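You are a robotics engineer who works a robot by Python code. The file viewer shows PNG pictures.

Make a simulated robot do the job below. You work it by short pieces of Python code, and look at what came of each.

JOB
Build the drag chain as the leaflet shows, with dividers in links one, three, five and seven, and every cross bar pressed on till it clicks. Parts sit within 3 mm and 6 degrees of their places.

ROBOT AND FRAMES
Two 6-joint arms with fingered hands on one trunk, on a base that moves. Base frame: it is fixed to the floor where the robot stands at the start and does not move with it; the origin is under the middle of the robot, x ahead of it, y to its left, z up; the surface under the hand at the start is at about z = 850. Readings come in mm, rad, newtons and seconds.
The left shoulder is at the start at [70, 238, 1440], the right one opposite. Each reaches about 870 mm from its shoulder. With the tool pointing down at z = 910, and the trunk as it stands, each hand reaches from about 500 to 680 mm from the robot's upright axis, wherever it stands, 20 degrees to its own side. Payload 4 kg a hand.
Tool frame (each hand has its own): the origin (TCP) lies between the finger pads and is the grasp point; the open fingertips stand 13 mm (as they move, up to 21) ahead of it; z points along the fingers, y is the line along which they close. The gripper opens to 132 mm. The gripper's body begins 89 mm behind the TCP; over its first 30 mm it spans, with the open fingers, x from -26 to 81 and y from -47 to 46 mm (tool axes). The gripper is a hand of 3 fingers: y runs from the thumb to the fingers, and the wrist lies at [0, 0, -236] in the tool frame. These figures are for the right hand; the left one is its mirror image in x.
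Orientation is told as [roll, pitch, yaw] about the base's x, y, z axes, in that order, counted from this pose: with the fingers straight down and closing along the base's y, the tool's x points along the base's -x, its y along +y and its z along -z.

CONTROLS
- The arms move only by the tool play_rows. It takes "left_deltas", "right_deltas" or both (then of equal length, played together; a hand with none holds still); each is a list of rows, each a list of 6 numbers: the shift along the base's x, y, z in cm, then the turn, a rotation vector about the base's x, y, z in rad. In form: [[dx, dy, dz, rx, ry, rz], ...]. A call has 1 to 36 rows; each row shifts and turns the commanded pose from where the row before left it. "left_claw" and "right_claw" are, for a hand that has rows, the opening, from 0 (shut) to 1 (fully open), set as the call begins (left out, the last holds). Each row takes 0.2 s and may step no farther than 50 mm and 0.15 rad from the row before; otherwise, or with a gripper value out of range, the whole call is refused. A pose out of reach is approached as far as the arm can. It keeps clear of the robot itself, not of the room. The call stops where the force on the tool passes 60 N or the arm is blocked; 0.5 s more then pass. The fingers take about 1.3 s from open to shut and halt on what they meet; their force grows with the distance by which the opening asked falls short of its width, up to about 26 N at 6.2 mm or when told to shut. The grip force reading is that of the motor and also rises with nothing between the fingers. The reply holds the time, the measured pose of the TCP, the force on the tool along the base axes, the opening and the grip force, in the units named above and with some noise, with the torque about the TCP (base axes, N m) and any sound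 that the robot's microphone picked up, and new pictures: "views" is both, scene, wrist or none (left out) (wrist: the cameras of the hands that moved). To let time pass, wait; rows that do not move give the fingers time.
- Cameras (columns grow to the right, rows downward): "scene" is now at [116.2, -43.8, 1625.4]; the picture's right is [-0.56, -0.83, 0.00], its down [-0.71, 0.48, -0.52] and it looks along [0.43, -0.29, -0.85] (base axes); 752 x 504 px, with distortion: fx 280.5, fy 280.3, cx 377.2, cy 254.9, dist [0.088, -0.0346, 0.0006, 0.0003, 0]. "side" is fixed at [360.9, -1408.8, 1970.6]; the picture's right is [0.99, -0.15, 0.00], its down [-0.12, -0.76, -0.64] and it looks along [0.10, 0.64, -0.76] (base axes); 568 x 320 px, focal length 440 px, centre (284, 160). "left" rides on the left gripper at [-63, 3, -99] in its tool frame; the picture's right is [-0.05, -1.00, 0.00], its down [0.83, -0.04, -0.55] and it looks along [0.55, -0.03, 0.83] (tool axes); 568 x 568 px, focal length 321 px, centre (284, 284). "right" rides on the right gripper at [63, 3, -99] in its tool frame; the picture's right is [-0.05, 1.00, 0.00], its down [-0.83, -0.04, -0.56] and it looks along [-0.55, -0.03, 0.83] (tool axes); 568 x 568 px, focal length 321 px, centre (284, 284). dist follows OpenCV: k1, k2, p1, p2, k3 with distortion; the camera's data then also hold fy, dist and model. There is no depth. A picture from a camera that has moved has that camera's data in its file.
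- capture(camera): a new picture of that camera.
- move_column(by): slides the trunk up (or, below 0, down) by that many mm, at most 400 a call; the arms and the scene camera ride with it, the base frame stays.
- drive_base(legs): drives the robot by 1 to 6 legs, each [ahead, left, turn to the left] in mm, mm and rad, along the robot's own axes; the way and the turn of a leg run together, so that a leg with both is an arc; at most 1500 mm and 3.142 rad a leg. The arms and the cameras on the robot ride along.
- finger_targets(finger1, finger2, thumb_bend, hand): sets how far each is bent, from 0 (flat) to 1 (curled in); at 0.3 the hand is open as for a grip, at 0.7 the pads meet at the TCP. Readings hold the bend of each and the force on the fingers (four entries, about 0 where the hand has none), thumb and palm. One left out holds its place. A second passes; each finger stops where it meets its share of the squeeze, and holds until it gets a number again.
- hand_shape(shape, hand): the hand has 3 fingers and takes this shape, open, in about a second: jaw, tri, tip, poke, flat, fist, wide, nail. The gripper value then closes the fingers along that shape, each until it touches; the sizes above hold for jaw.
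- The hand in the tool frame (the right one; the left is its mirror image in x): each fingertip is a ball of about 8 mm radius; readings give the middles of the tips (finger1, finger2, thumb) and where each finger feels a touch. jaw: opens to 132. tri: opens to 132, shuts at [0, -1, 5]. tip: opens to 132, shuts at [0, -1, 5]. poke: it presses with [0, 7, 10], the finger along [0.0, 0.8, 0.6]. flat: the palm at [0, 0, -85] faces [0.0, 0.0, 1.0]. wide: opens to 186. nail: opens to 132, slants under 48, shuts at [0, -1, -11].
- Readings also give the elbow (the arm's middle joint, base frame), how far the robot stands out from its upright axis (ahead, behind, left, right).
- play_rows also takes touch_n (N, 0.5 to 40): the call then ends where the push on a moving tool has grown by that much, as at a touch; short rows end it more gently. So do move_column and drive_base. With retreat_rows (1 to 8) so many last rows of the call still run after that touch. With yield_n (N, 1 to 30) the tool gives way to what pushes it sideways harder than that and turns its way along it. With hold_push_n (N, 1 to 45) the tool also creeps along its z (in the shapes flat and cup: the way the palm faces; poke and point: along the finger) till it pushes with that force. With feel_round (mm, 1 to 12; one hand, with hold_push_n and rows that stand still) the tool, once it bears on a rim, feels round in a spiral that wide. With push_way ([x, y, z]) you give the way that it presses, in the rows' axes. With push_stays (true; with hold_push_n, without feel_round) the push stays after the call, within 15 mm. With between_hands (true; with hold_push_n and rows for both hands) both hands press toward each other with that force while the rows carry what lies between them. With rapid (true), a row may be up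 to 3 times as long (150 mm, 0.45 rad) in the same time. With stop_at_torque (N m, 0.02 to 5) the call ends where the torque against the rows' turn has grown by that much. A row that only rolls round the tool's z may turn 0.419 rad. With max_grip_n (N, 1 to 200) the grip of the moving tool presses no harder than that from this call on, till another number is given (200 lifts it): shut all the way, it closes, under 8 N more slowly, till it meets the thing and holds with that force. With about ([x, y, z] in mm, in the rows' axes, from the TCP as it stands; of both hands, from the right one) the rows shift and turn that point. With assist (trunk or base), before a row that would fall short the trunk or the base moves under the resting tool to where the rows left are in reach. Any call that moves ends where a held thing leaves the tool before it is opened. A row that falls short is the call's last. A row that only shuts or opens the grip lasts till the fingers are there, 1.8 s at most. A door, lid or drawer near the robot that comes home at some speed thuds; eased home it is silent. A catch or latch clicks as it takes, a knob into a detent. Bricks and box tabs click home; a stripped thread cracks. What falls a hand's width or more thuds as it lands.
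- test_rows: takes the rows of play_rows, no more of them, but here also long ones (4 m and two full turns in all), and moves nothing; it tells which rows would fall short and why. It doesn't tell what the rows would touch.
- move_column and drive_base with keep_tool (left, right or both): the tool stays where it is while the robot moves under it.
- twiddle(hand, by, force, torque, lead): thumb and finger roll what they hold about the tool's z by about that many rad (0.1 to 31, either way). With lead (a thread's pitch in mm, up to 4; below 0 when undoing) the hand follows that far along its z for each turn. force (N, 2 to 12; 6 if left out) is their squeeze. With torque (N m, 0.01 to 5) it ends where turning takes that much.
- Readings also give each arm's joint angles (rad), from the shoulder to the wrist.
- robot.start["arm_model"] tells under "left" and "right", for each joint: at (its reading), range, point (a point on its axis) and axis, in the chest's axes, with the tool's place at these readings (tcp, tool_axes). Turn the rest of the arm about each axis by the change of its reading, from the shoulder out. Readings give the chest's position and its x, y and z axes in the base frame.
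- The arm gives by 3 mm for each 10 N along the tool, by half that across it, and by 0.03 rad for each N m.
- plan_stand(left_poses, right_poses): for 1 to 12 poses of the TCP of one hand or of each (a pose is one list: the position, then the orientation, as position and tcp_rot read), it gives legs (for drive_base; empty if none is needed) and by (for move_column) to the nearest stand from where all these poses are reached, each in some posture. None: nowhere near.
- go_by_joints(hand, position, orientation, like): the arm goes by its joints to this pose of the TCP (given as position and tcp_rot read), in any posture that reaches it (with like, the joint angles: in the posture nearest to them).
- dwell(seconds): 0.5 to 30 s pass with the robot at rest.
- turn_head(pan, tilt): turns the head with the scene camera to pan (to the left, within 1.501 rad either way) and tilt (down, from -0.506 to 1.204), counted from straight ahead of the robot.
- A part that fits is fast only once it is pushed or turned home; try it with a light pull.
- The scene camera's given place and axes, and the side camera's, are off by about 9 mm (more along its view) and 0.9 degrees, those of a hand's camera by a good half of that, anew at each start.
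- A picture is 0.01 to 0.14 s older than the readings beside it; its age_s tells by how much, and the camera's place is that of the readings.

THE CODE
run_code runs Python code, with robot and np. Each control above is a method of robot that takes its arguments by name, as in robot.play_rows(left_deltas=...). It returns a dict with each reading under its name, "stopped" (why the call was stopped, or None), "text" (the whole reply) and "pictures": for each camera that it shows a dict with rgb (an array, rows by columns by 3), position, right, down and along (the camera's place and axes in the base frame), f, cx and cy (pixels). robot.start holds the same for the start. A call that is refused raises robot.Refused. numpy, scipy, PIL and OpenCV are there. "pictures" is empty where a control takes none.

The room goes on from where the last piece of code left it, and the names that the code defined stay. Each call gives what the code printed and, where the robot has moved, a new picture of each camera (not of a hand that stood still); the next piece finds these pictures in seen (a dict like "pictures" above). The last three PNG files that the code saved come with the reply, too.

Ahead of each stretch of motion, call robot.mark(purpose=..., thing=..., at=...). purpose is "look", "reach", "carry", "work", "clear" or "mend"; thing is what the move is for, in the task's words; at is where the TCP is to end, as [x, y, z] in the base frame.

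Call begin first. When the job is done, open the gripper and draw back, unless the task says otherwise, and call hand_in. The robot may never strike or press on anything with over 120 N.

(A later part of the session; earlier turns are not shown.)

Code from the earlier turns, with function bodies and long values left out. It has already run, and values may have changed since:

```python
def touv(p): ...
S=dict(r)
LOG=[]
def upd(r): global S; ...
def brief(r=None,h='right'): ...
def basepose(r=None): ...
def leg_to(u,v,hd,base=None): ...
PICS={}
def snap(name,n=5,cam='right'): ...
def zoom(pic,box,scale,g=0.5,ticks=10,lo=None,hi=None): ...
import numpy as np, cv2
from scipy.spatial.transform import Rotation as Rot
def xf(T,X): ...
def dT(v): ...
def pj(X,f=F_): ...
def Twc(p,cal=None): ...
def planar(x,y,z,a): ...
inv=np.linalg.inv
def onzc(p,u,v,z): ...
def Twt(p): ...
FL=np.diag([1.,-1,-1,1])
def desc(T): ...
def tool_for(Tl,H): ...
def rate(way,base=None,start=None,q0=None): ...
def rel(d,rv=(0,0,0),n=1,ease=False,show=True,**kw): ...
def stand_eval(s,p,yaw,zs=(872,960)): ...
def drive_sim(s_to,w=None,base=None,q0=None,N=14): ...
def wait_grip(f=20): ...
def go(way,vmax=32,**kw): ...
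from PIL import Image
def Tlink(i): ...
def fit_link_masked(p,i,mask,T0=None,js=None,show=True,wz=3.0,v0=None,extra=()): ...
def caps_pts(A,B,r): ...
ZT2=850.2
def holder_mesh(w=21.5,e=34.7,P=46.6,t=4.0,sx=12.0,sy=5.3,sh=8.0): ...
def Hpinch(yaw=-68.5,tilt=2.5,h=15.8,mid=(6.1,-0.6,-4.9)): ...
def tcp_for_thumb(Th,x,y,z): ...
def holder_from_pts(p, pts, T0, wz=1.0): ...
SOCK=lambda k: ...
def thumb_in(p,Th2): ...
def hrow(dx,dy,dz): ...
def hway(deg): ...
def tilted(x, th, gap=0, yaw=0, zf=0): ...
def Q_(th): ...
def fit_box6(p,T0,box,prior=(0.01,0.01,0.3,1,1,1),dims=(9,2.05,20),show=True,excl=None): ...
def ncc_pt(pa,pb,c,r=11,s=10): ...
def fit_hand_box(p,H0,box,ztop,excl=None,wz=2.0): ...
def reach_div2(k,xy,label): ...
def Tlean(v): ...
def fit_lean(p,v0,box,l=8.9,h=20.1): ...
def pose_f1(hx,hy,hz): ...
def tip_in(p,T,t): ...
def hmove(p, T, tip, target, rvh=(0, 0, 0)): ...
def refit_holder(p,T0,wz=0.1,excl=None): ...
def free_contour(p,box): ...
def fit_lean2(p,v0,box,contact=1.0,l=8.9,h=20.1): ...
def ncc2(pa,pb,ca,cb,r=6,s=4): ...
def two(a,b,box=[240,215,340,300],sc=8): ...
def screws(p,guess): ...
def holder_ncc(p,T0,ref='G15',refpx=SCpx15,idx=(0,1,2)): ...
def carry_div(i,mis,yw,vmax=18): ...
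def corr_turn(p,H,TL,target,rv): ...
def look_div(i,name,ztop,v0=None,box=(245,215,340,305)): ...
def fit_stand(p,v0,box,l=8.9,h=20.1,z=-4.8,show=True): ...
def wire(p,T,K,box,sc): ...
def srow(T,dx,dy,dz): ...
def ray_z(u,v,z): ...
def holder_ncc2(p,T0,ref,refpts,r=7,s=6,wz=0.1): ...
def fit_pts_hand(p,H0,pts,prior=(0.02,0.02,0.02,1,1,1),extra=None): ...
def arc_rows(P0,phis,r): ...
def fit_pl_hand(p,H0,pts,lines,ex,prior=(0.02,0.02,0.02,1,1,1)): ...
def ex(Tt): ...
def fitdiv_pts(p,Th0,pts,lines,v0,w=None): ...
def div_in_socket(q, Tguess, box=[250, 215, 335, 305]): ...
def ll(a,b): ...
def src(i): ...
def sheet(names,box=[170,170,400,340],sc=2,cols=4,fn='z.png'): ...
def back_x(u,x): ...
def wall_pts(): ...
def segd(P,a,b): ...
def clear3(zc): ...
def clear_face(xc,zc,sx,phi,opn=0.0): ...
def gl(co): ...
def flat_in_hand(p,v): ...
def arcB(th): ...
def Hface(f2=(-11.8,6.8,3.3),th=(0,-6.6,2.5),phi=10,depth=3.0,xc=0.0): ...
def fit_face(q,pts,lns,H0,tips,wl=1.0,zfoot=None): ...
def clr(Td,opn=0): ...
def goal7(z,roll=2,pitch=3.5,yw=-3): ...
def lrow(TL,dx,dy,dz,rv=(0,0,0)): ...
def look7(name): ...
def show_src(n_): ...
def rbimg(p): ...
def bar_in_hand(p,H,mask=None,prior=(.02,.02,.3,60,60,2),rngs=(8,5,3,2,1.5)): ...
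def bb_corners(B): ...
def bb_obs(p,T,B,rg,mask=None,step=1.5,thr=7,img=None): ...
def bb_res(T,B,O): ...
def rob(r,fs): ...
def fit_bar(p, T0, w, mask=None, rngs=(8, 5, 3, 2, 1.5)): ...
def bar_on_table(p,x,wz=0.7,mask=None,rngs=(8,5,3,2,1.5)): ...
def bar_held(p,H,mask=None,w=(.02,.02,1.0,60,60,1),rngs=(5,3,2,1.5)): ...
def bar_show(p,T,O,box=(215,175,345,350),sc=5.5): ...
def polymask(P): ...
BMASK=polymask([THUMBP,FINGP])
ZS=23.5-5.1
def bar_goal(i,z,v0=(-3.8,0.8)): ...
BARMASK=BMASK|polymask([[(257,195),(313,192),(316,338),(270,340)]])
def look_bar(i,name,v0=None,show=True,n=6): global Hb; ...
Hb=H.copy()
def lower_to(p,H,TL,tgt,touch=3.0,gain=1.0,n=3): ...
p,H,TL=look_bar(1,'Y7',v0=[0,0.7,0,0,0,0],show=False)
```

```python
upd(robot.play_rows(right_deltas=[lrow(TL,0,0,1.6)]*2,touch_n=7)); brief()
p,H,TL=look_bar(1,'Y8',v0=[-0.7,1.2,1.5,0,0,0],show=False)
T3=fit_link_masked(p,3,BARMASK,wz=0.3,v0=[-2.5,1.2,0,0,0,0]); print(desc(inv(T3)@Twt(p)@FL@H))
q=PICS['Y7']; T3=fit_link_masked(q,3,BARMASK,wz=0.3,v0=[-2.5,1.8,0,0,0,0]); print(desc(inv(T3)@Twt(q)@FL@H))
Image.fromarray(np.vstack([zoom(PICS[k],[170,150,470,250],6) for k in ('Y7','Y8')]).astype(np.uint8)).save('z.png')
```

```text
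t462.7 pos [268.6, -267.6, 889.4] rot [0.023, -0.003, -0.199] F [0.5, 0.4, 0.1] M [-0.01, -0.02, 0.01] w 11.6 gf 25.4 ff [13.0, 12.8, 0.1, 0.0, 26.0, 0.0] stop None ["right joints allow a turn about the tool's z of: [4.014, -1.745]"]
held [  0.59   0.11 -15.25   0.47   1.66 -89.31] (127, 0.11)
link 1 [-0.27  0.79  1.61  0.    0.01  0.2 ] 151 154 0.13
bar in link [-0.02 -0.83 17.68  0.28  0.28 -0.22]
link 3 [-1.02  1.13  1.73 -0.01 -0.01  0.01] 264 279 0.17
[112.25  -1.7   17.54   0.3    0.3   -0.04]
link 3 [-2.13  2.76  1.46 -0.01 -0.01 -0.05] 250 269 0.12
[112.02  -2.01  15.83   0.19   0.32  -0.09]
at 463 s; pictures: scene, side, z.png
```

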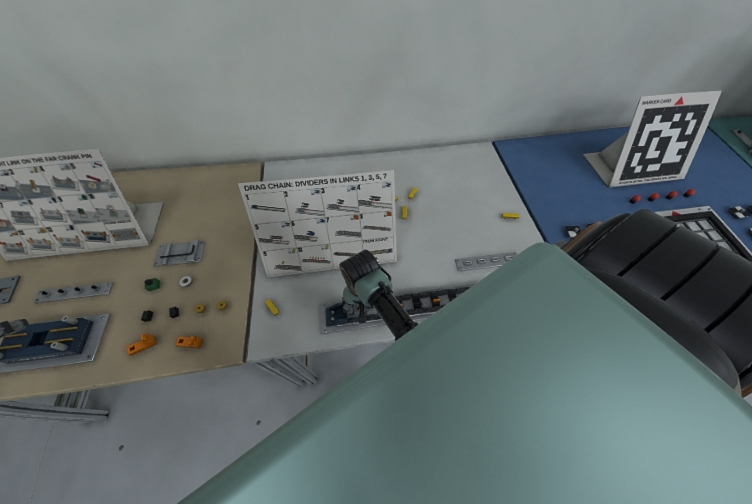

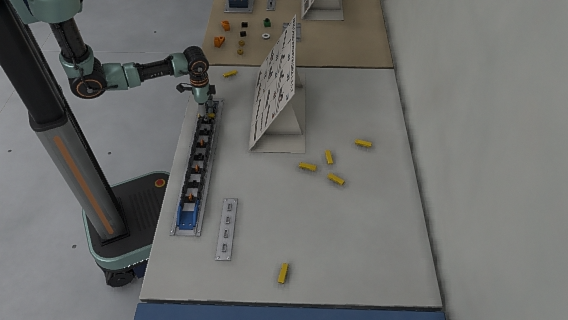

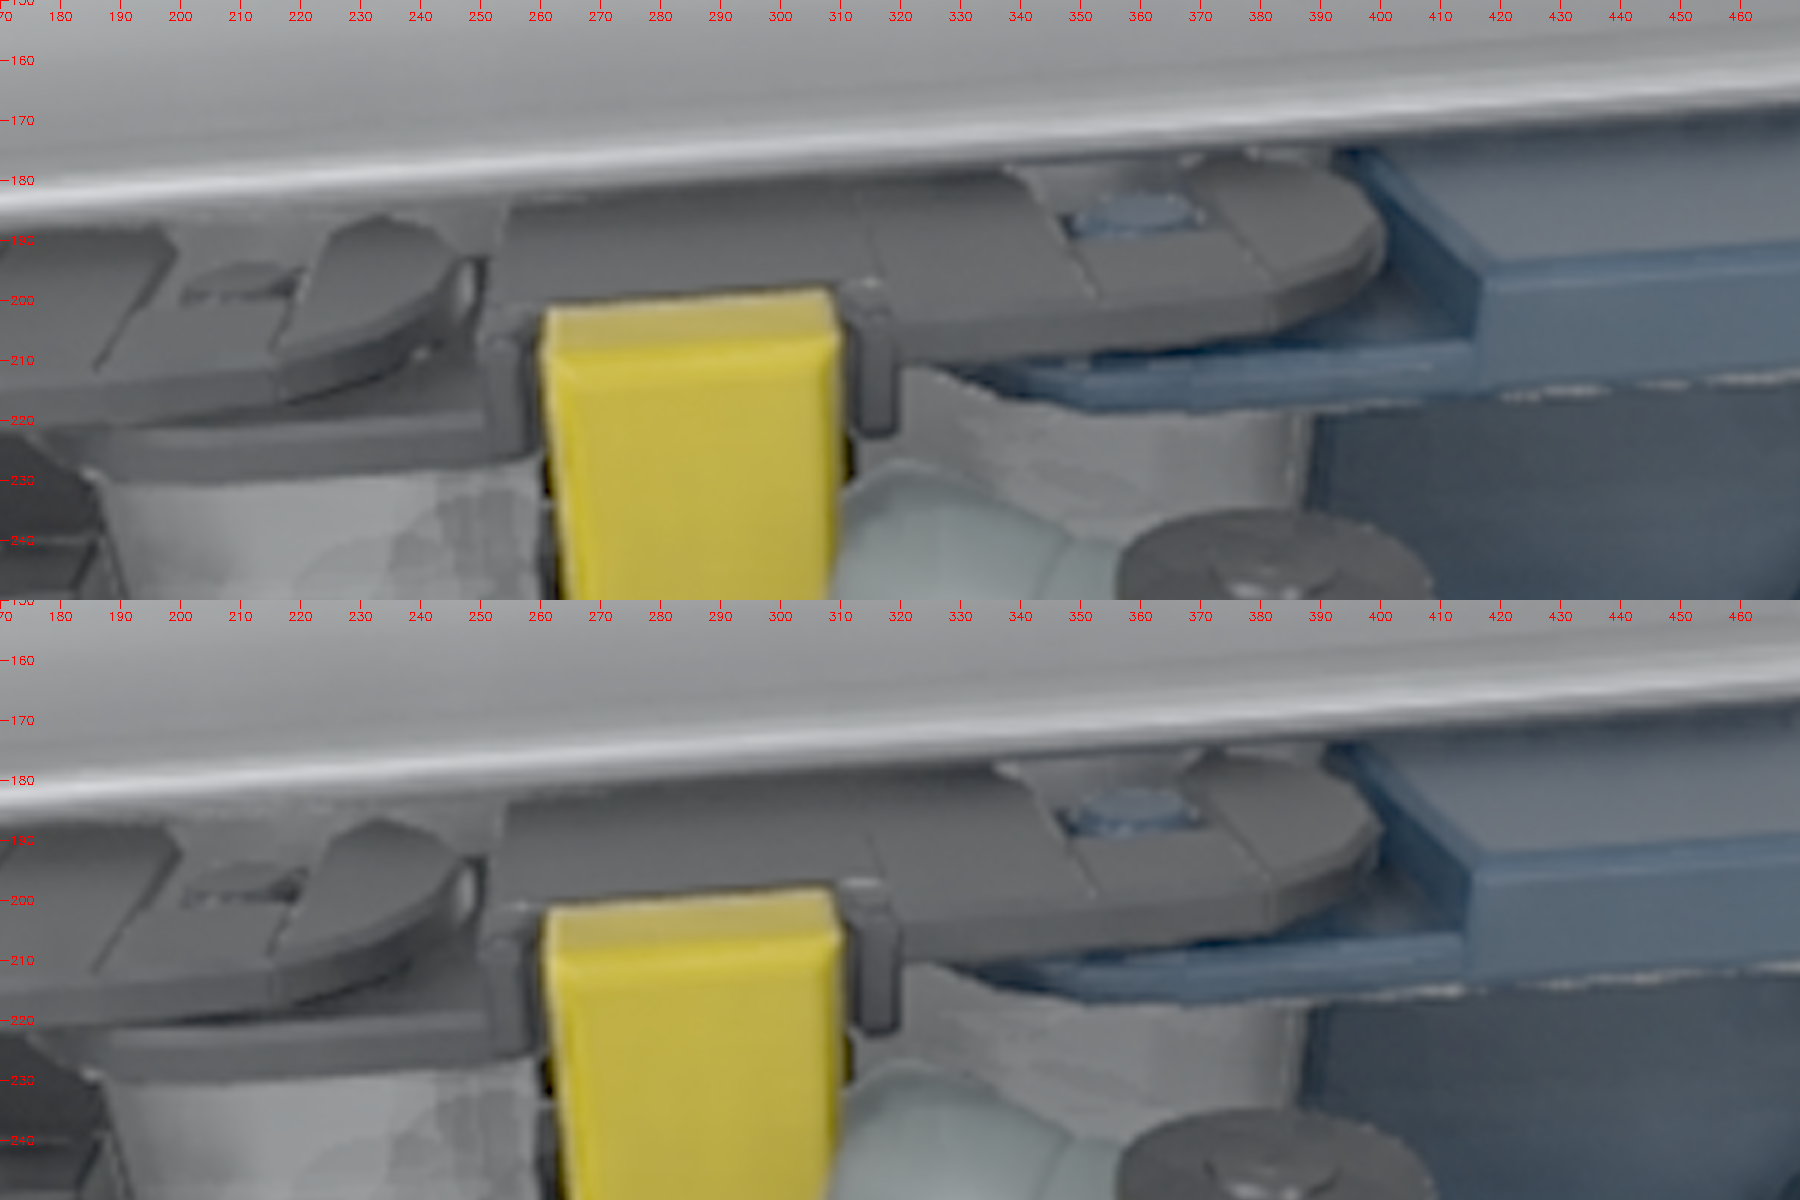

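```python
upd(robot.play_rows(right_deltas=[lrow(TL,0,0,-1.8)],touch_n=4)); brief()
robot.mark(purpose='clear',thing='cross bar on link one',at=list(map(float,np.array(S['right_position'])+[0,0,45])))
upd(robot.play_rows(right_deltas=[[0]*6],right_claw=0.22)); brief(); print(S['right_fingertips'],S.get('right_touch'))
w=np.r_[np.array(S['right_position'])+[0,0,45],0,0,-0.19]
for s in [(-60,-260,50),(-60,-240,50),(-70,-220,45),(-60,-200,40),(-80,-180,36)]:
    ds,w1=drive_sim(s,w); print(s,ds,w1.round(2),touv(w1[:3]))
    for nm,pp,yw in (('b7',(369,-18),22),('L2',Tlink(2)[:3,3],-10.7)):
        o=stand_eval(s+(50,),pp,yw,zs=(865,930)); print('   ',nm,[(e.round(1),int(c),q.round(2)[[0,1,3,5,6]].tolist()) for q,e,c in o])
```

```text
t463.4 pos [267.4, -269.0, 888.0] rot [0.023, -0.003, -0.199] F [0.0, -0.3, -0.4] M [0.04, -0.01, -0.01] w 11.5 gf 26.2 ff [13.3, 13.0, 0.0, 0.0, 25.6, 0.1] stop None ["right joints allow a turn about the tool's z of: [4.014, -1.745]"]
t464.9 pos [266.7, -267.5, 888.3] rot [0.023, -0.003, -0.199] F [-0.3, -0.2, 0.7] M [0.02, -0.02, 0.04] w 29.4 gf 0.0 ff [0.1, 0.6, 0.0, 0.0, 0.0, 0.0] stop None ["right joints allow a turn about the tool's z of: [4.014, -1.745]"]
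[[12.2, 21.7, 4.7], [-12.3, 23.3, 4.8], [0.0, -22.2, 3.9]] [None, [-18.6, 23.6, 6.2], None]
(-60, -260, 50) {'arm': 235, 'hand': 130, 'column': 254, 'legs': 202, 'wall': 584} [ 303.45 -146.69  933.3     0.      0.      0.23] [324.15 -92.33]
    b7 [(0.0, 165, [0.37, -0.2, 0.93, -1.32, -1.13]), (0.1, 198, [0.31, -0.24, 1.23, -1.55, -1.18])]
    L2 [(0.1, 214, [-0.56, 0.22, 1.88, -1.32, -0.62]), (0.0, 247, [-0.62, 0.3, 2.12, -1.48, -0.53])]
(-60, -240, 50) {'arm': 234, 'hand': 129, 'column': 254, 'legs': 189, 'wall': 583} [ 306.89 -126.99  933.3     0.      0.      0.23] [324.15 -72.33]
    b7 [(0.2, 165, [0.3, -0.19, 1.04, -1.35, -1.16]), (0.1, 198, [0.25, -0.22, 1.31, -1.57, -1.2])]
    L2 [(0.1, 214, [-0.61, 0.27, 1.9, -1.28, -0.59]), (0.0, 247, [-0.68, 0.39, 2.13, -1.43, -0.48])]
(-70, -220, 45) {'arm': 233, 'hand': 128, 'column': 274, 'legs': 184, 'wall': 582} [ 307.57 -141.44  933.3     0.      0.      0.14] [327.31 -86.45]
    b7 [(0.0, 165, [0.33, -0.23, 0.99, -1.33, -1.22]), (0.2, 198, [0.27, -0.26, 1.27, -1.56, -1.26])]
    L2 [(0.0, 214, [-0.55, 0.27, 1.87, -1.31, -0.69]), (0.0, 247, [-0.61, 0.38, 2.1, -1.46, -0.58])]
(-60, -200, 40) {'arm': 216, 'hand': 111, 'column': 273, 'legs': 164, 'wall': 562} [ 324.79 -159.81  933.3     0.      0.      0.06] [ 347.43 -101.59]
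    b7 [(0.0, 165, [0.3, -0.3, 0.99, -1.32, -1.27]), (0.0, 198, [0.24, -0.35, 1.27, -1.54, -1.33])]
    L2 [(0.0, 214, [-0.54, 0.22, 1.87, -1.33, -0.79]), (0.0, 247, [-0.59, 0.3, 2.1, -1.5, -0.71])]
(-80, -180, 36) {'arm': 228, 'hand': 123, 'column': 301, 'legs': 168, 'wall': 576} [ 309.39 -165.91  933.3     0.      0.     -0.01] [ 333.31 -110.25]
    b7 [(0.0, 165, [0.35, -0.3, 0.93, -1.3, -1.32]), (0.0, 198, [0.28, -0.35, 1.22, -1.52, -1.38])]
    L2 [(0.0, 214, [-0.46, 0.25, 1.82, -1.35, -0.87]), (0.0, 247, [-0.51, 0.34, 2.05, -1.52, -0.77])]
at 465 s; pictures: scene, right, side
```

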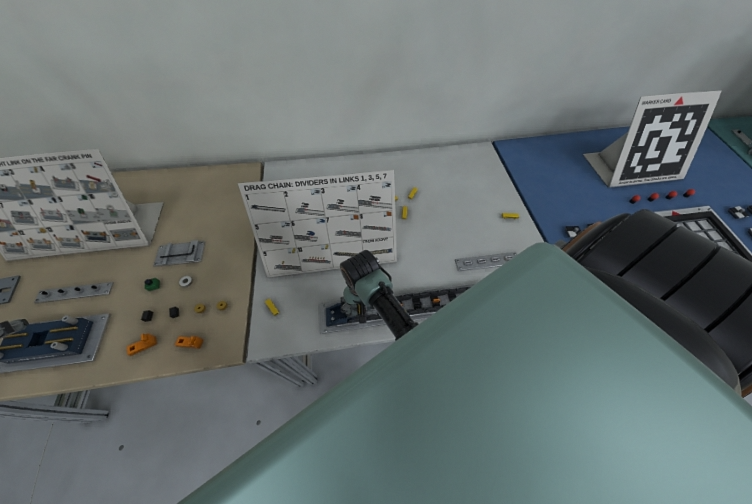

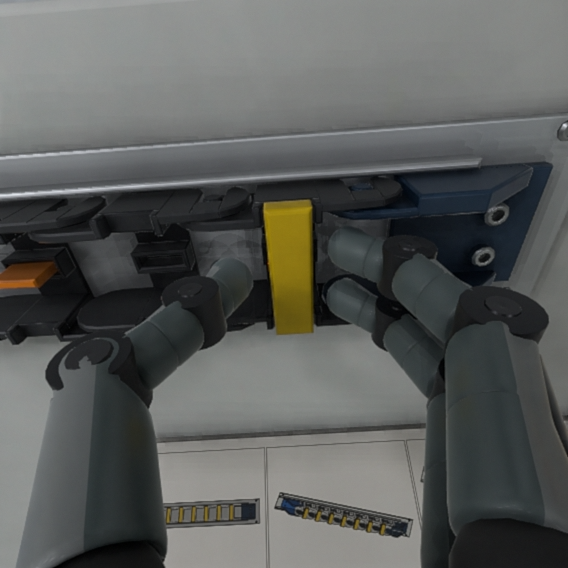

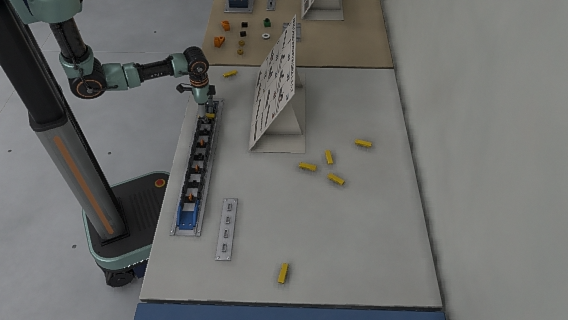

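```python
s=(-55,-270,56)
ds,w1=drive_sim(s,w); print(s,ds,w1.round(2),touv(w1[:3]))
for nm,pp,yw in (('b7',(369,-18),22),('L2',Tlink(2)[:3,3],-10.7)):
    o=stand_eval(s+(50,),pp,yw,zs=(865,930)); print('   ',nm,[(e.round(1),int(c),q.round(2)[[0,1,3,5,6]].tolist()) for q,e,c in o])
assert min(ds.values())>40
rel([0,0,45],n=3,ease=True)
p=snap('Y9',4)
robot.mark(purpose='reach',thing='cross bar for link two',at=[369,-18,865])
upd(robot.drive_base(legs=[leg_to(*s)])); brief(); print(basepose(),touv(np.r_[basepose()[:2],0]))
p=snap('Y10',6)
Image.fromarray(zoom(PICS['Y9'],[170,120,420,300],7).astype(np.uint8)).save('z.png')
```

```text
(-55, -270, 56) {'arm': 240, 'hand': 135, 'column': 238, 'legs': 202, 'wall': 590} [ 294.07 -115.37  933.3     0.      0.      0.34] [309.52 -63.1 ]
    b7 [(0.2, 165, [0.31, -0.13, 1.05, -1.36, -1.09]), (0.1, 198, [0.26, -0.15, 1.32, -1.58, -1.11])]
    L2 [(0.1, 214, [-0.64, 0.28, 1.91, -1.26, -0.48]), (0.0, 247, [-0.71, 0.39, 2.15, -1.41, -0.37])]
t465.9 pos [266.8, -267.6, 933.4] rot [0.023, -0.003, -0.199] F [0.1, 0.0, 0.6] M [0.05, 0.01, -0.01] w 30.0 gf 0.2 ff [0.0, 0.0, 0.0, 0.1, 0.0, 0.1] stop None ["right joints allow a turn about the tool's z of: [4.014, -1.745]"]
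t468.2 pos [295.3, -117.5, 933.3] rot [0.024, -0.004, 0.326] F [0.2, -0.9, -0.9] M [0.01, -0.04, 0.01] w 30.0 gf 0.1 ff [0.0, 0.1, 0.1, 0.0, 0.0, 0.1] stop None []
(-101.1771714230531, -258.37877037760524, 0.8033594565561565, 50.299999999999955) [ -55.25 -271.93]
at 468 s; pictures: scene, right, left, side, z.png
```

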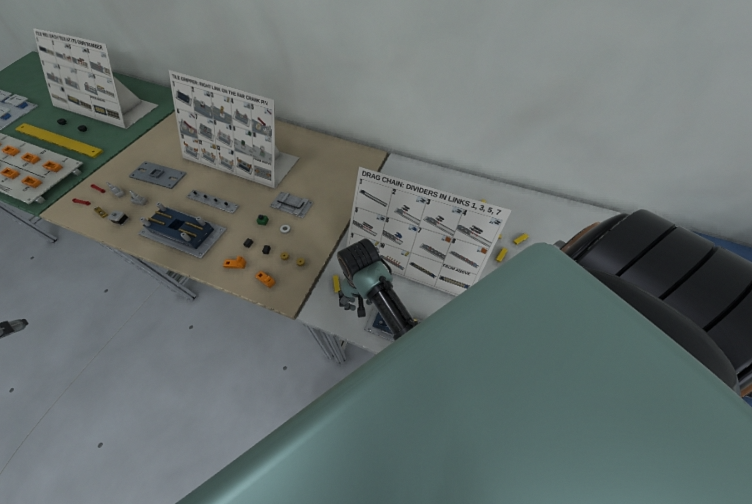

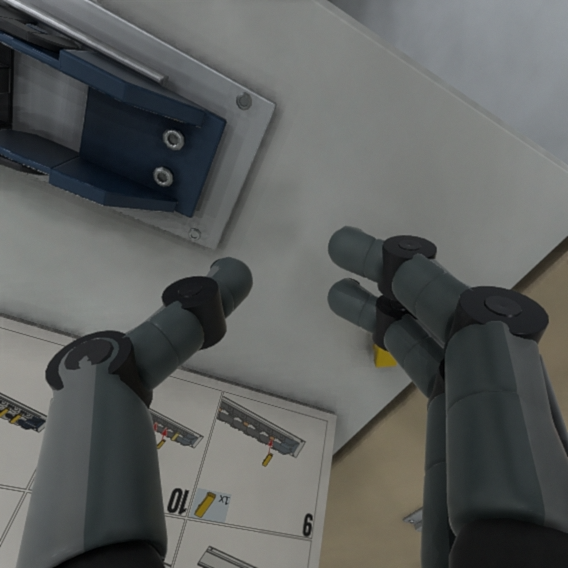

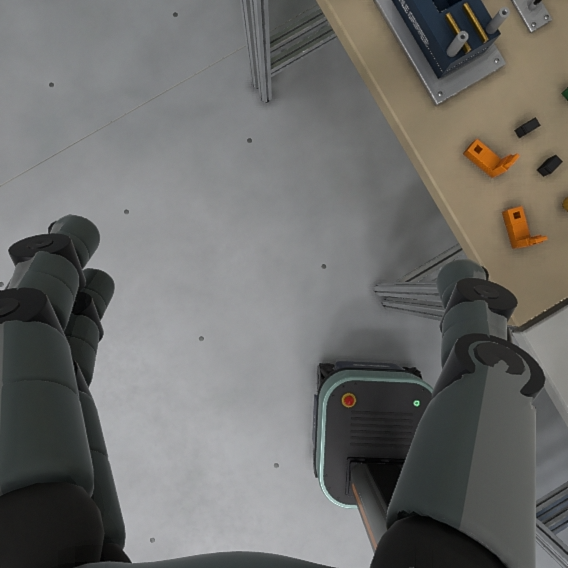

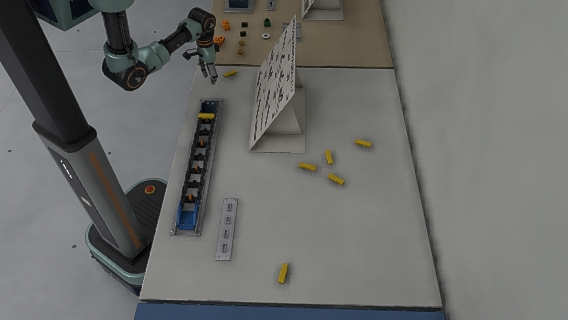

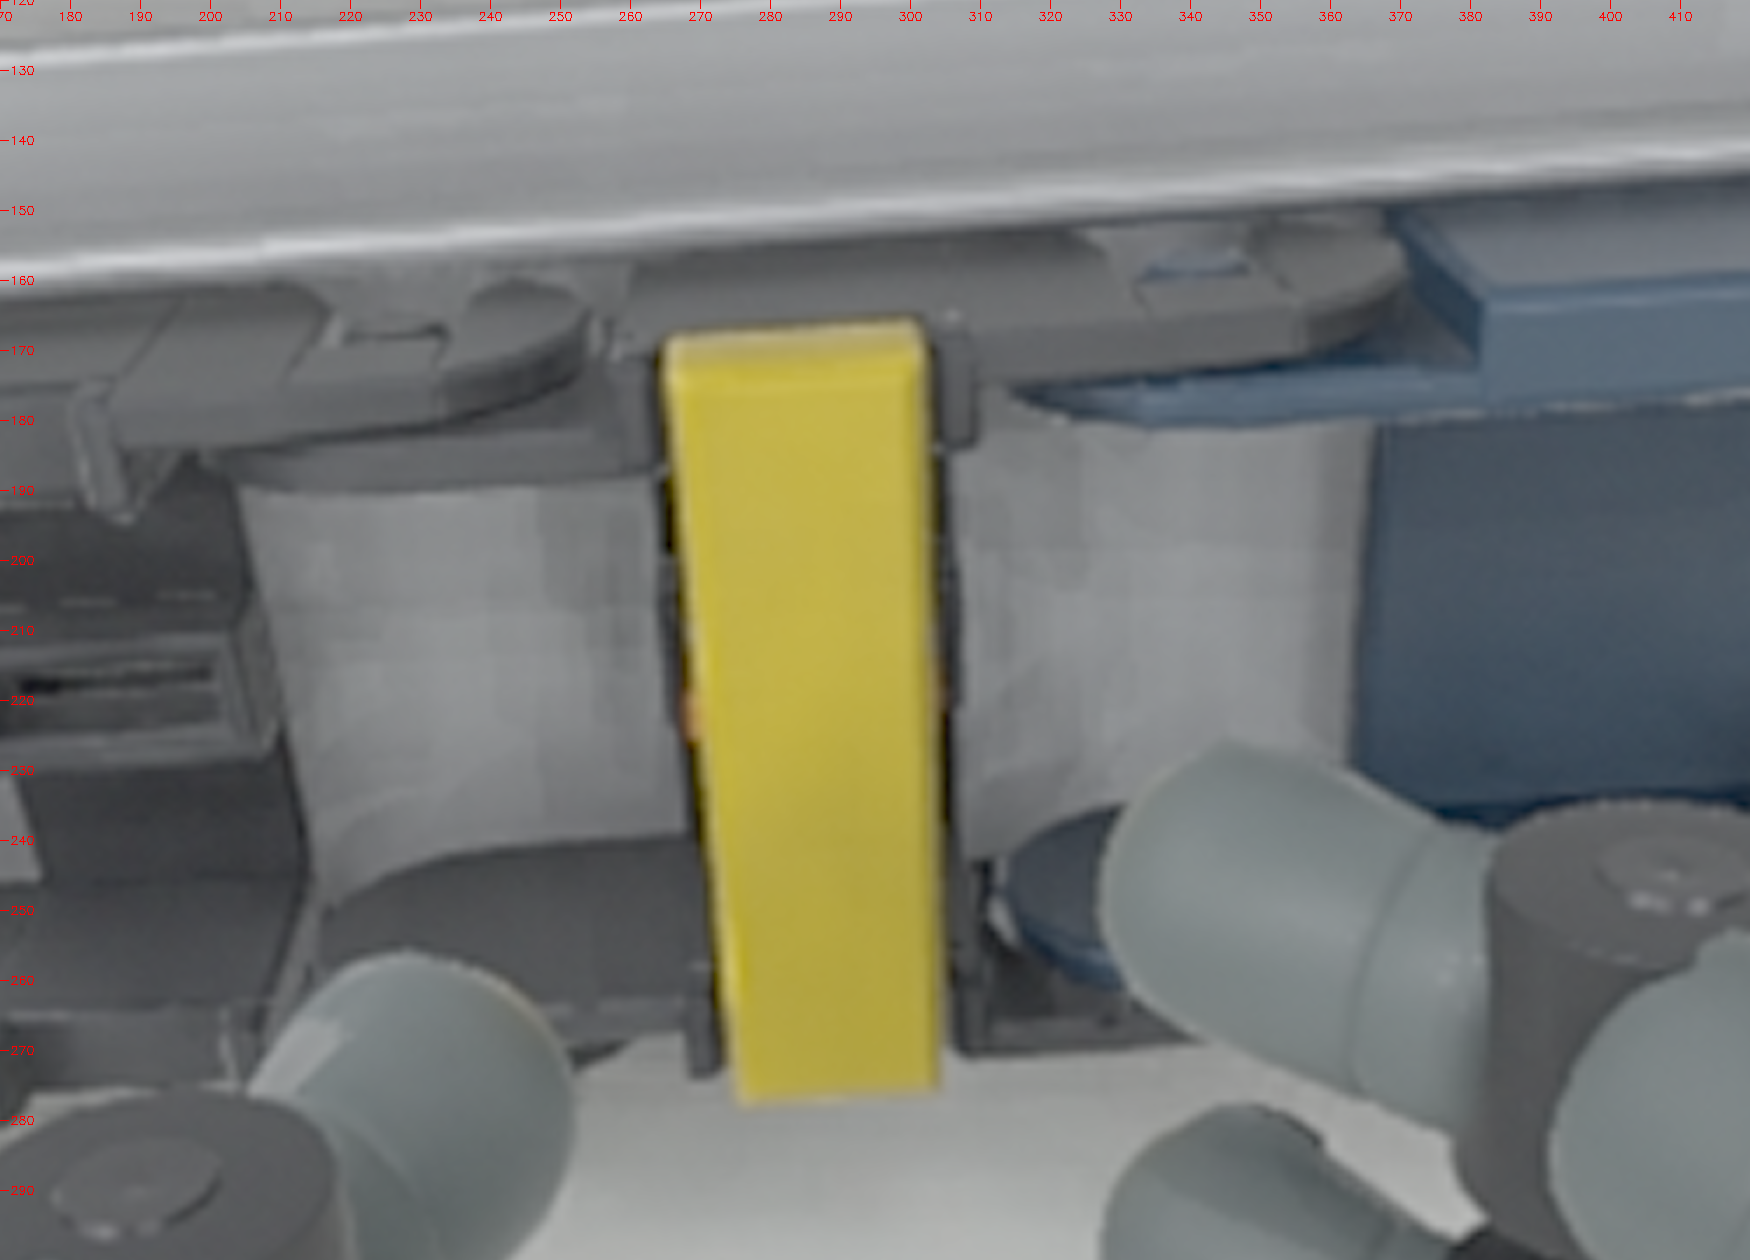

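```python
HB0=dT([0,0,0,np.deg2rad(1.2),0,0])@planar(0,0.1,-15.2,-np.pi/2)
def bar_T(x): return planar(x[0],x[1],ZT2,x[2])
def xya(T): return np.r_[T[:2,3],np.arctan2(T[1,0],T[0,0])]
def check_way(way,arm=25,hand=15,**kw):
    r_=rate(way,**kw); print(r_); assert r_['err']<2 and r_['arm']>arm and r_['hand']>hand
def find_bar(p,x0,mask=None):
    # the yellow patch nearest to where the bar is expected gives the start of the fit
    a=p['f32']; ye=((a[...,0]-a[...,2])>35)&((a[...,1]-a[...,2])>28)&(a[...,1]>0.72*a[...,0])
    n_,lab,st,cen=cv2.connectedComponentsWithStats(ye.astype(np.uint8)); c=pj(xf(inv(Twc(p)),np.array([[x0[0],x0[1],ZT2+11]])))[0]
    j=1+np.argmin(np.linalg.norm(cen[1:]-c,axis=1)+1e3*(st[1:,4]<150)); yy,xx=np.where(lab==j)
    P_3=np.array([onzc(p,a_,b_,ZT2+11.5) for a_,b_ in zip(xx[::5],yy[::5])])[:,:2]; m=P_3.mean(0); e=np.linalg.svd(P_3-m,full_matrices=False)[2][1]
    an=np.arctan2(e[1],e[0]); an+=np.pi*np.round((x0[2]-an)/np.pi); print('patch',m.round(1),round(an,2),st[j,4])
    return bar_on_table(p,[m[0],m[1],an],mask=mask)
x0=(371,-17,1.95); gb=tool_for(bar_T(x0),HB0); print(gb.round(2))
way=[np.r_[gb[:2]+[-20,-25],915,gb[3:]],gb+[0,0,28,0,0,0]]
check_way(way); go(way,claw=0.26,vmax=30,check=True)
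p=snap('Y11',6); Tb=find_bar(p,x0)
```

```text
[370.96 -16.91 865.4    0.02   0.     0.38]
{'n': 5, 'err': 0.0, 'q1': -0.14, 'q2': (-0.16, -0.13), 'q4': (1.17, 1.8), 'q6': -1.64, 'q7': (-1.14, -1.1), 'arm': 175, 'hand': 74}
t469.9 pos [370.9, -17.8, 890.9] rot [0.017, 0.003, 0.375] F [-0.1, 0.6, -1.0] M [0.0, -0.01, -0.01] w 34.6 gf 0.0 ff [0.0, 0.0, 0.0, 0.1, 0.0, 0.0] stop None ["right joints allow a turn about the tool's z of: [4.014, -1.92]"]
patch [367.  -18.9] 1.94 4435
bar [369.66 -17.71 851.52   0.    -0.   111.  ] (198, 0.08) in hand [  1.69   0.6  -41.99  -0.06   0.93 -90.43]
at 470 s; pictures: scene, right, side
```

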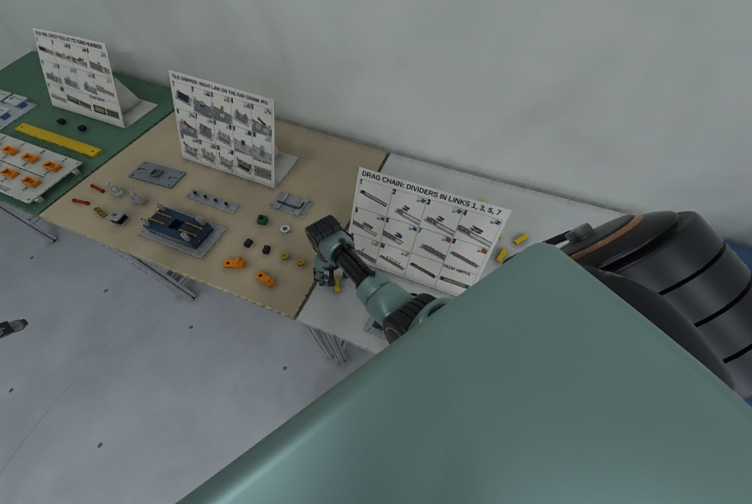

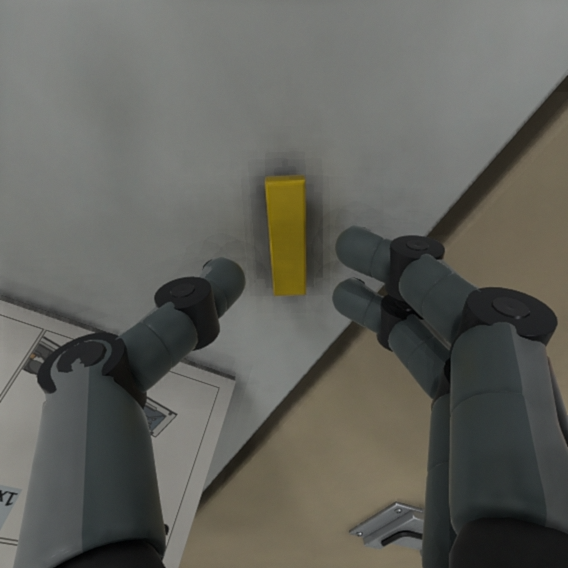

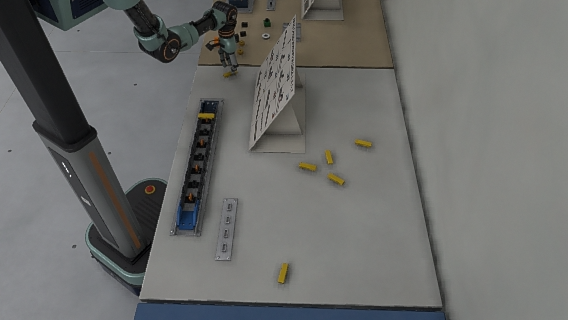

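```python
def grab_bar(p,Tb,name):
    global Hb
    D=Twt(p)@FL@HB0; e=Rot.from_matrix(Tb[:3,:3]@D[:3,:3].T).as_rotvec(); rv=np.array([0,0,e[2]]); d=Tb[:3,3]-D[:3,3]
    n=max(4,int(np.ceil(np.abs(d[2])/9))+1); wz=np.ones(n); wz[0]=0.6; wz[-1]=0.35; wz/=wz.sum(); wx=np.r_[0.6,0.4,np.zeros(n-2)]
    upd(robot.play_rows(right_deltas=[list(np.r_[d[:2]/10*a,d[2]/10*b,rv*a]) for a,b in zip(wx,wz)])); brief(); assert not S['stopped']
    p=snap(name+'a',5); Tb=bar_on_table(p,xya(Tb)); Hn=FL@inv(Twt(p))@Tb; d=Tb[:3,3]-(Twt(p)@FL@HB0)[:3,3]; e=Hn[:3,3]-HB0[:3,3]
    assert np.abs(e).max()<5, e
    if abs(e[0])>0.9 or abs(e[1])>1.8 or abs(e[2])>0.9: rel(d,right_claw=0.0)
    upd(robot.play_rows(right_deltas=[[0]*6],right_claw=0.0)); brief(); wait_grip()
    p=snap(name+'b',6); H=HB0.copy(); H[2,3]=Hn[2,3] if np.abs(e[2])<=0.9 else HB0[2,3]; H[0,3]=Hn[0,3] if abs(e[0])<=0.9 else 0
    Hb,O=bar_held(p,H,BMASK,w=(.02,.02,0.7,60,60,1),rngs=(8,5,3,2,1.5)); print('tips',xf(inv(Hb)@FL,np.array(S['right_fingertips'])).round(1).tolist())
    return p
p=grab_bar(p,Tb,'Y12')
```

```text
t470.9 pos [368.3, -18.2, 865.1] rot [0.017, 0.001, 0.378] F [-0.6, 0.3, -0.1] M [0.02, 0.01, 0.04] w 34.6 gf 0.1 ff [0.0, 0.1, 0.0, 0.1, 0.1, 0.0] stop None ["right joints allow a turn about the tool's z of: [4.014, -1.92]"]
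bar [368.56 -17.   849.83   0.     0.   110.93] (221, 0.09) in hand [  0.17   0.04 -16.11   0.06   0.95 -90.5 ]
t472.6 pos [368.7, -17.3, 866.0] rot [0.017, -0.001, 0.378] F [0.4, -0.9, 0.1] M [-0.05, 0.02, 0.0] w 12.9 gf 25.9 ff [12.4, 12.5, 0.0, 0.0, 24.7, 0.1] stop None ["right joints allow a turn about the tool's z of: [4.014, -1.92]"]
t472.9 pos [368.7, -17.4, 866.0] rot [0.017, -0.001, 0.378] F [0.4, 0.2, 0.8] M [0.01, -0.01, -0.01] w 12.7 gf 26.2 ff [12.3, 12.4, 0.0, 0.0, 24.8, 0.0] stop None ["right joints allow a turn about the tool's z of: [4.014, -1.92]"]
held [ -0.3    0.15 -13.99   0.29   1.58 -90.21] (128, 0.08)
tips [[12.9, 12.9, 9.8], [13.2, -12.0, 9.3], [-14.1, -0.1, 10.2]]
at 473 s; pictures: scene, right, side
```

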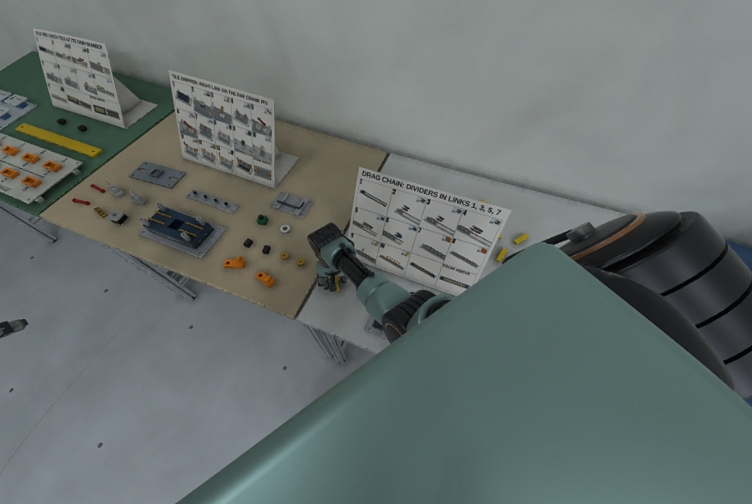

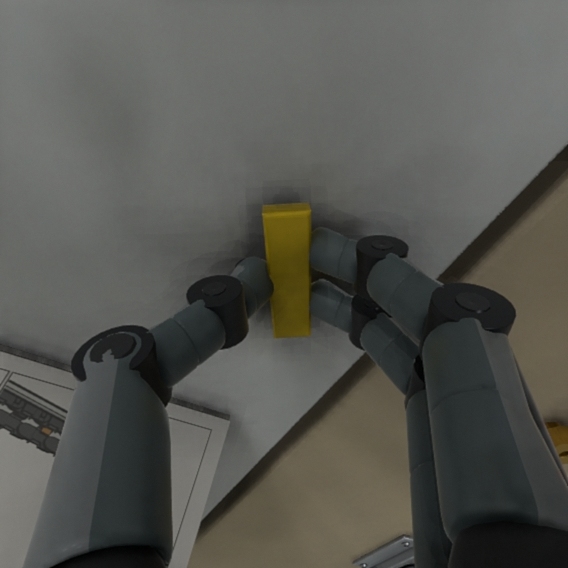

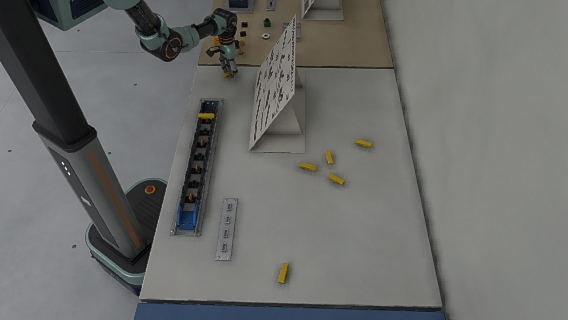

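```python
def to_link(i,name,way_pre=None,vmax=26,v0=(-2.0,0.8)):
    g=tool_for(bar_goal(i,ZS,v0),Hb); gh=g+[0,0,13.5,0,0,0]
    p0=np.r_[S['right_position'],S['right_tcp_rot']]; dv=gh[:2]-p0[:2]; dv/=np.linalg.norm(dv)
    way=(way_pre if way_pre is not None else [np.r_[p0[:2]+dv*12,p0[2]+26,p0[3:]],np.r_[p0[:2]+dv*60,922,p0[3:]*0.8+g[3:]*0.2]])+[np.r_[gh[:2]-dv*25,921,g[3:]],gh]
    check_way(way)
    robot.mark(purpose='carry',thing='cross bar for link '+['','one','two','three','four','five','six','seven'][i],at=list(map(float,g[:3])))
    go(way,vmax=vmax,check=True)
    return look_bar(i,name,v0=[v0[0],v0[1],0,0,0,0])
p,H,TL=to_link(2,'Y13')
```

```text
{'n': 11, 'err': 0.0, 'q1': -0.71, 'q2': (-0.12, 0.36), 'q4': (1.06, 2.09), 'q6': -1.62, 'q7': (-1.1, -0.41), 'arm': 164, 'hand': 68}
t476.5 pos [255.2, -324.0, 901.0] rot [0.031, -0.003, -0.185] F [-0.1, 0.6, -0.7] M [0.01, -0.02, 0.0] w 12.7 gf 25.7 ff [12.3, 12.3, 0.0, 0.0, 24.5, 0.0] stop None ["right joints allow a turn about the tool's z of: [3.316, -2.443]"]
held [ -0.18   0.24 -14.02   0.47   1.73 -89.99] (126, 0.17)
link 2 [-1.85  1.11 -0.22 -0.    0.    0.2 ] 80 80 0.11
bar in link [-0.86 -0.33 31.23  0.21 -0.16 -0.14]
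at 476 s; pictures: scene, right, side, z.png
```

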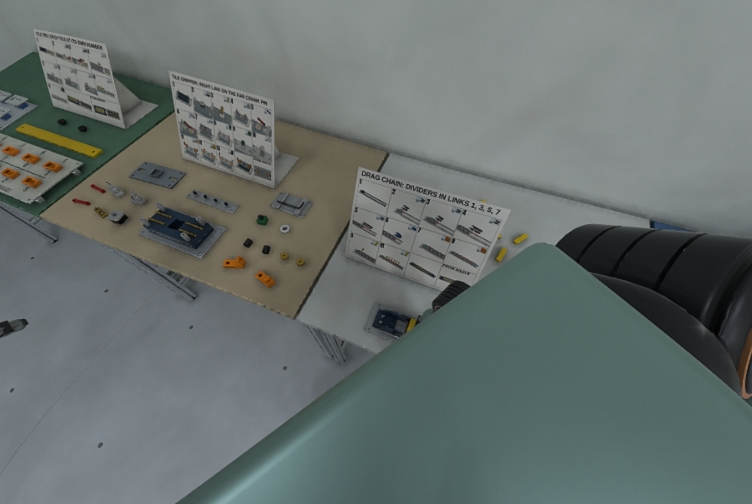

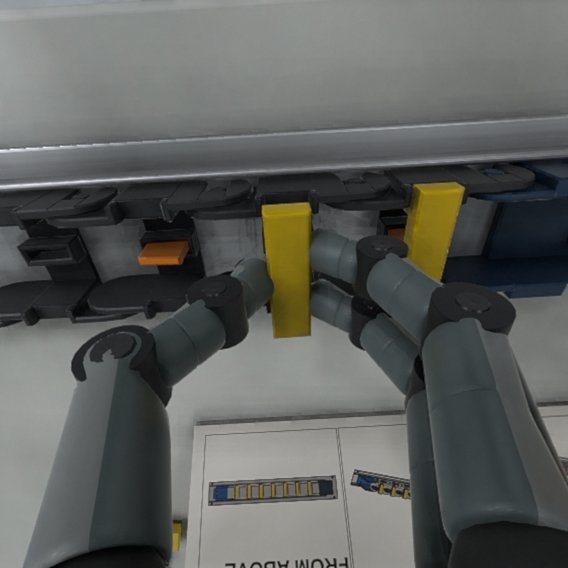

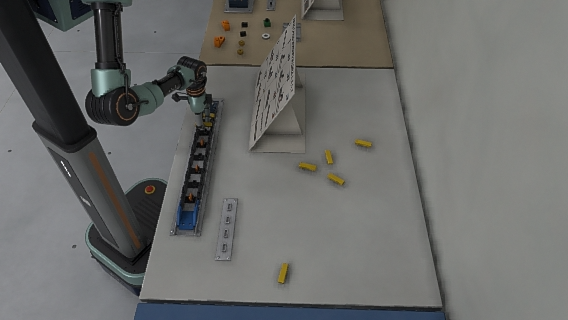

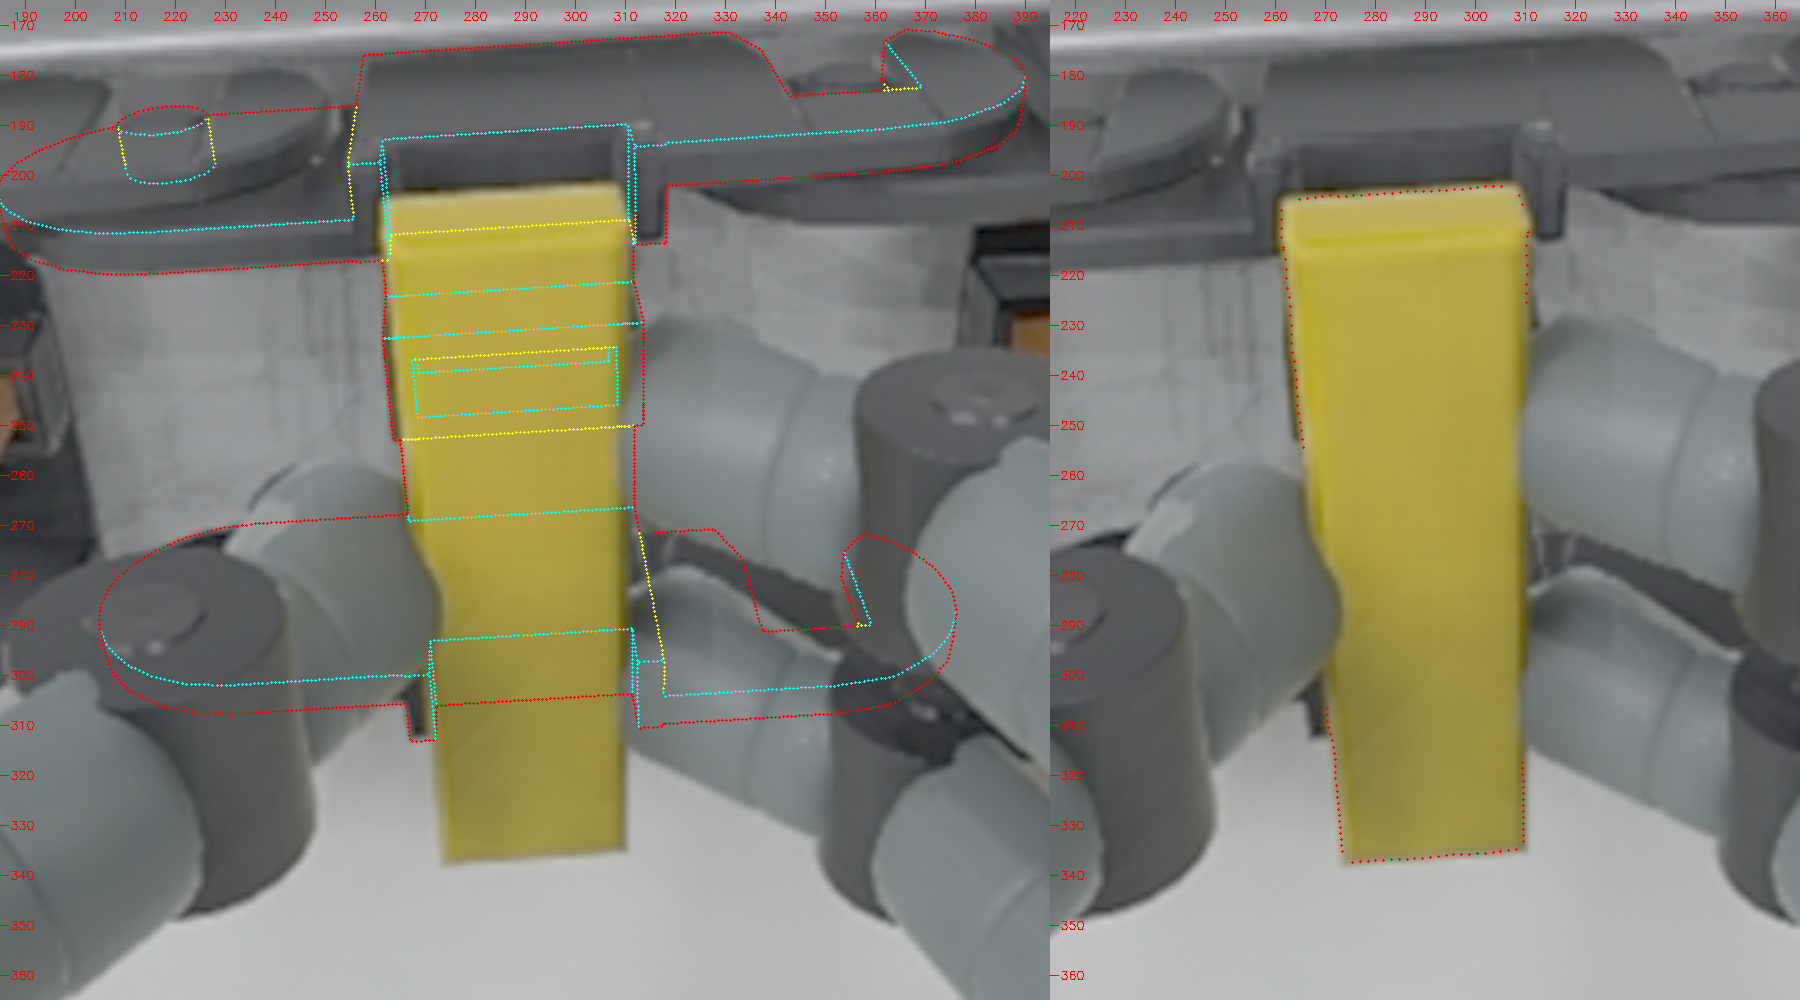

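```python
Hb=H.copy()
def v_of(i,TL):
    D=inv(Tlink(i))@TL; return [D[0,3],D[1,3],0,0,0,0]
lower_to(p,H,TL,[-0.15,-0.5,24.8])
p,H,TL=look_bar(2,'Y14',v0=v_of(2,TL))
```

```text
move [ 0.3   0.67 -6.43] [0. 0. 0.]
t477.6 pos [256.5, -323.4, 894.3] rot [0.031, -0.003, -0.185] F [0.9, -0.7, 0.4] M [0.0, 0.0, -0.01] w 12.7 gf 25.8 ff [12.2, 12.2, 0.0, 0.0, 24.4, 0.1] stop None ["right joints allow a turn about the tool's z of: [3.316, -2.443]"]
held [ -0.18   0.35 -13.99   0.53   1.91 -90.05] (125, 0.17)
link 2 [-1.89  0.02  0.34 -0.   -0.   -0.08] 119 121 0.08
bar in link [-0.15 -0.47 25.4   0.18  0.13  0.07]
at 478 s; pictures: scene, right, side, z.png
```

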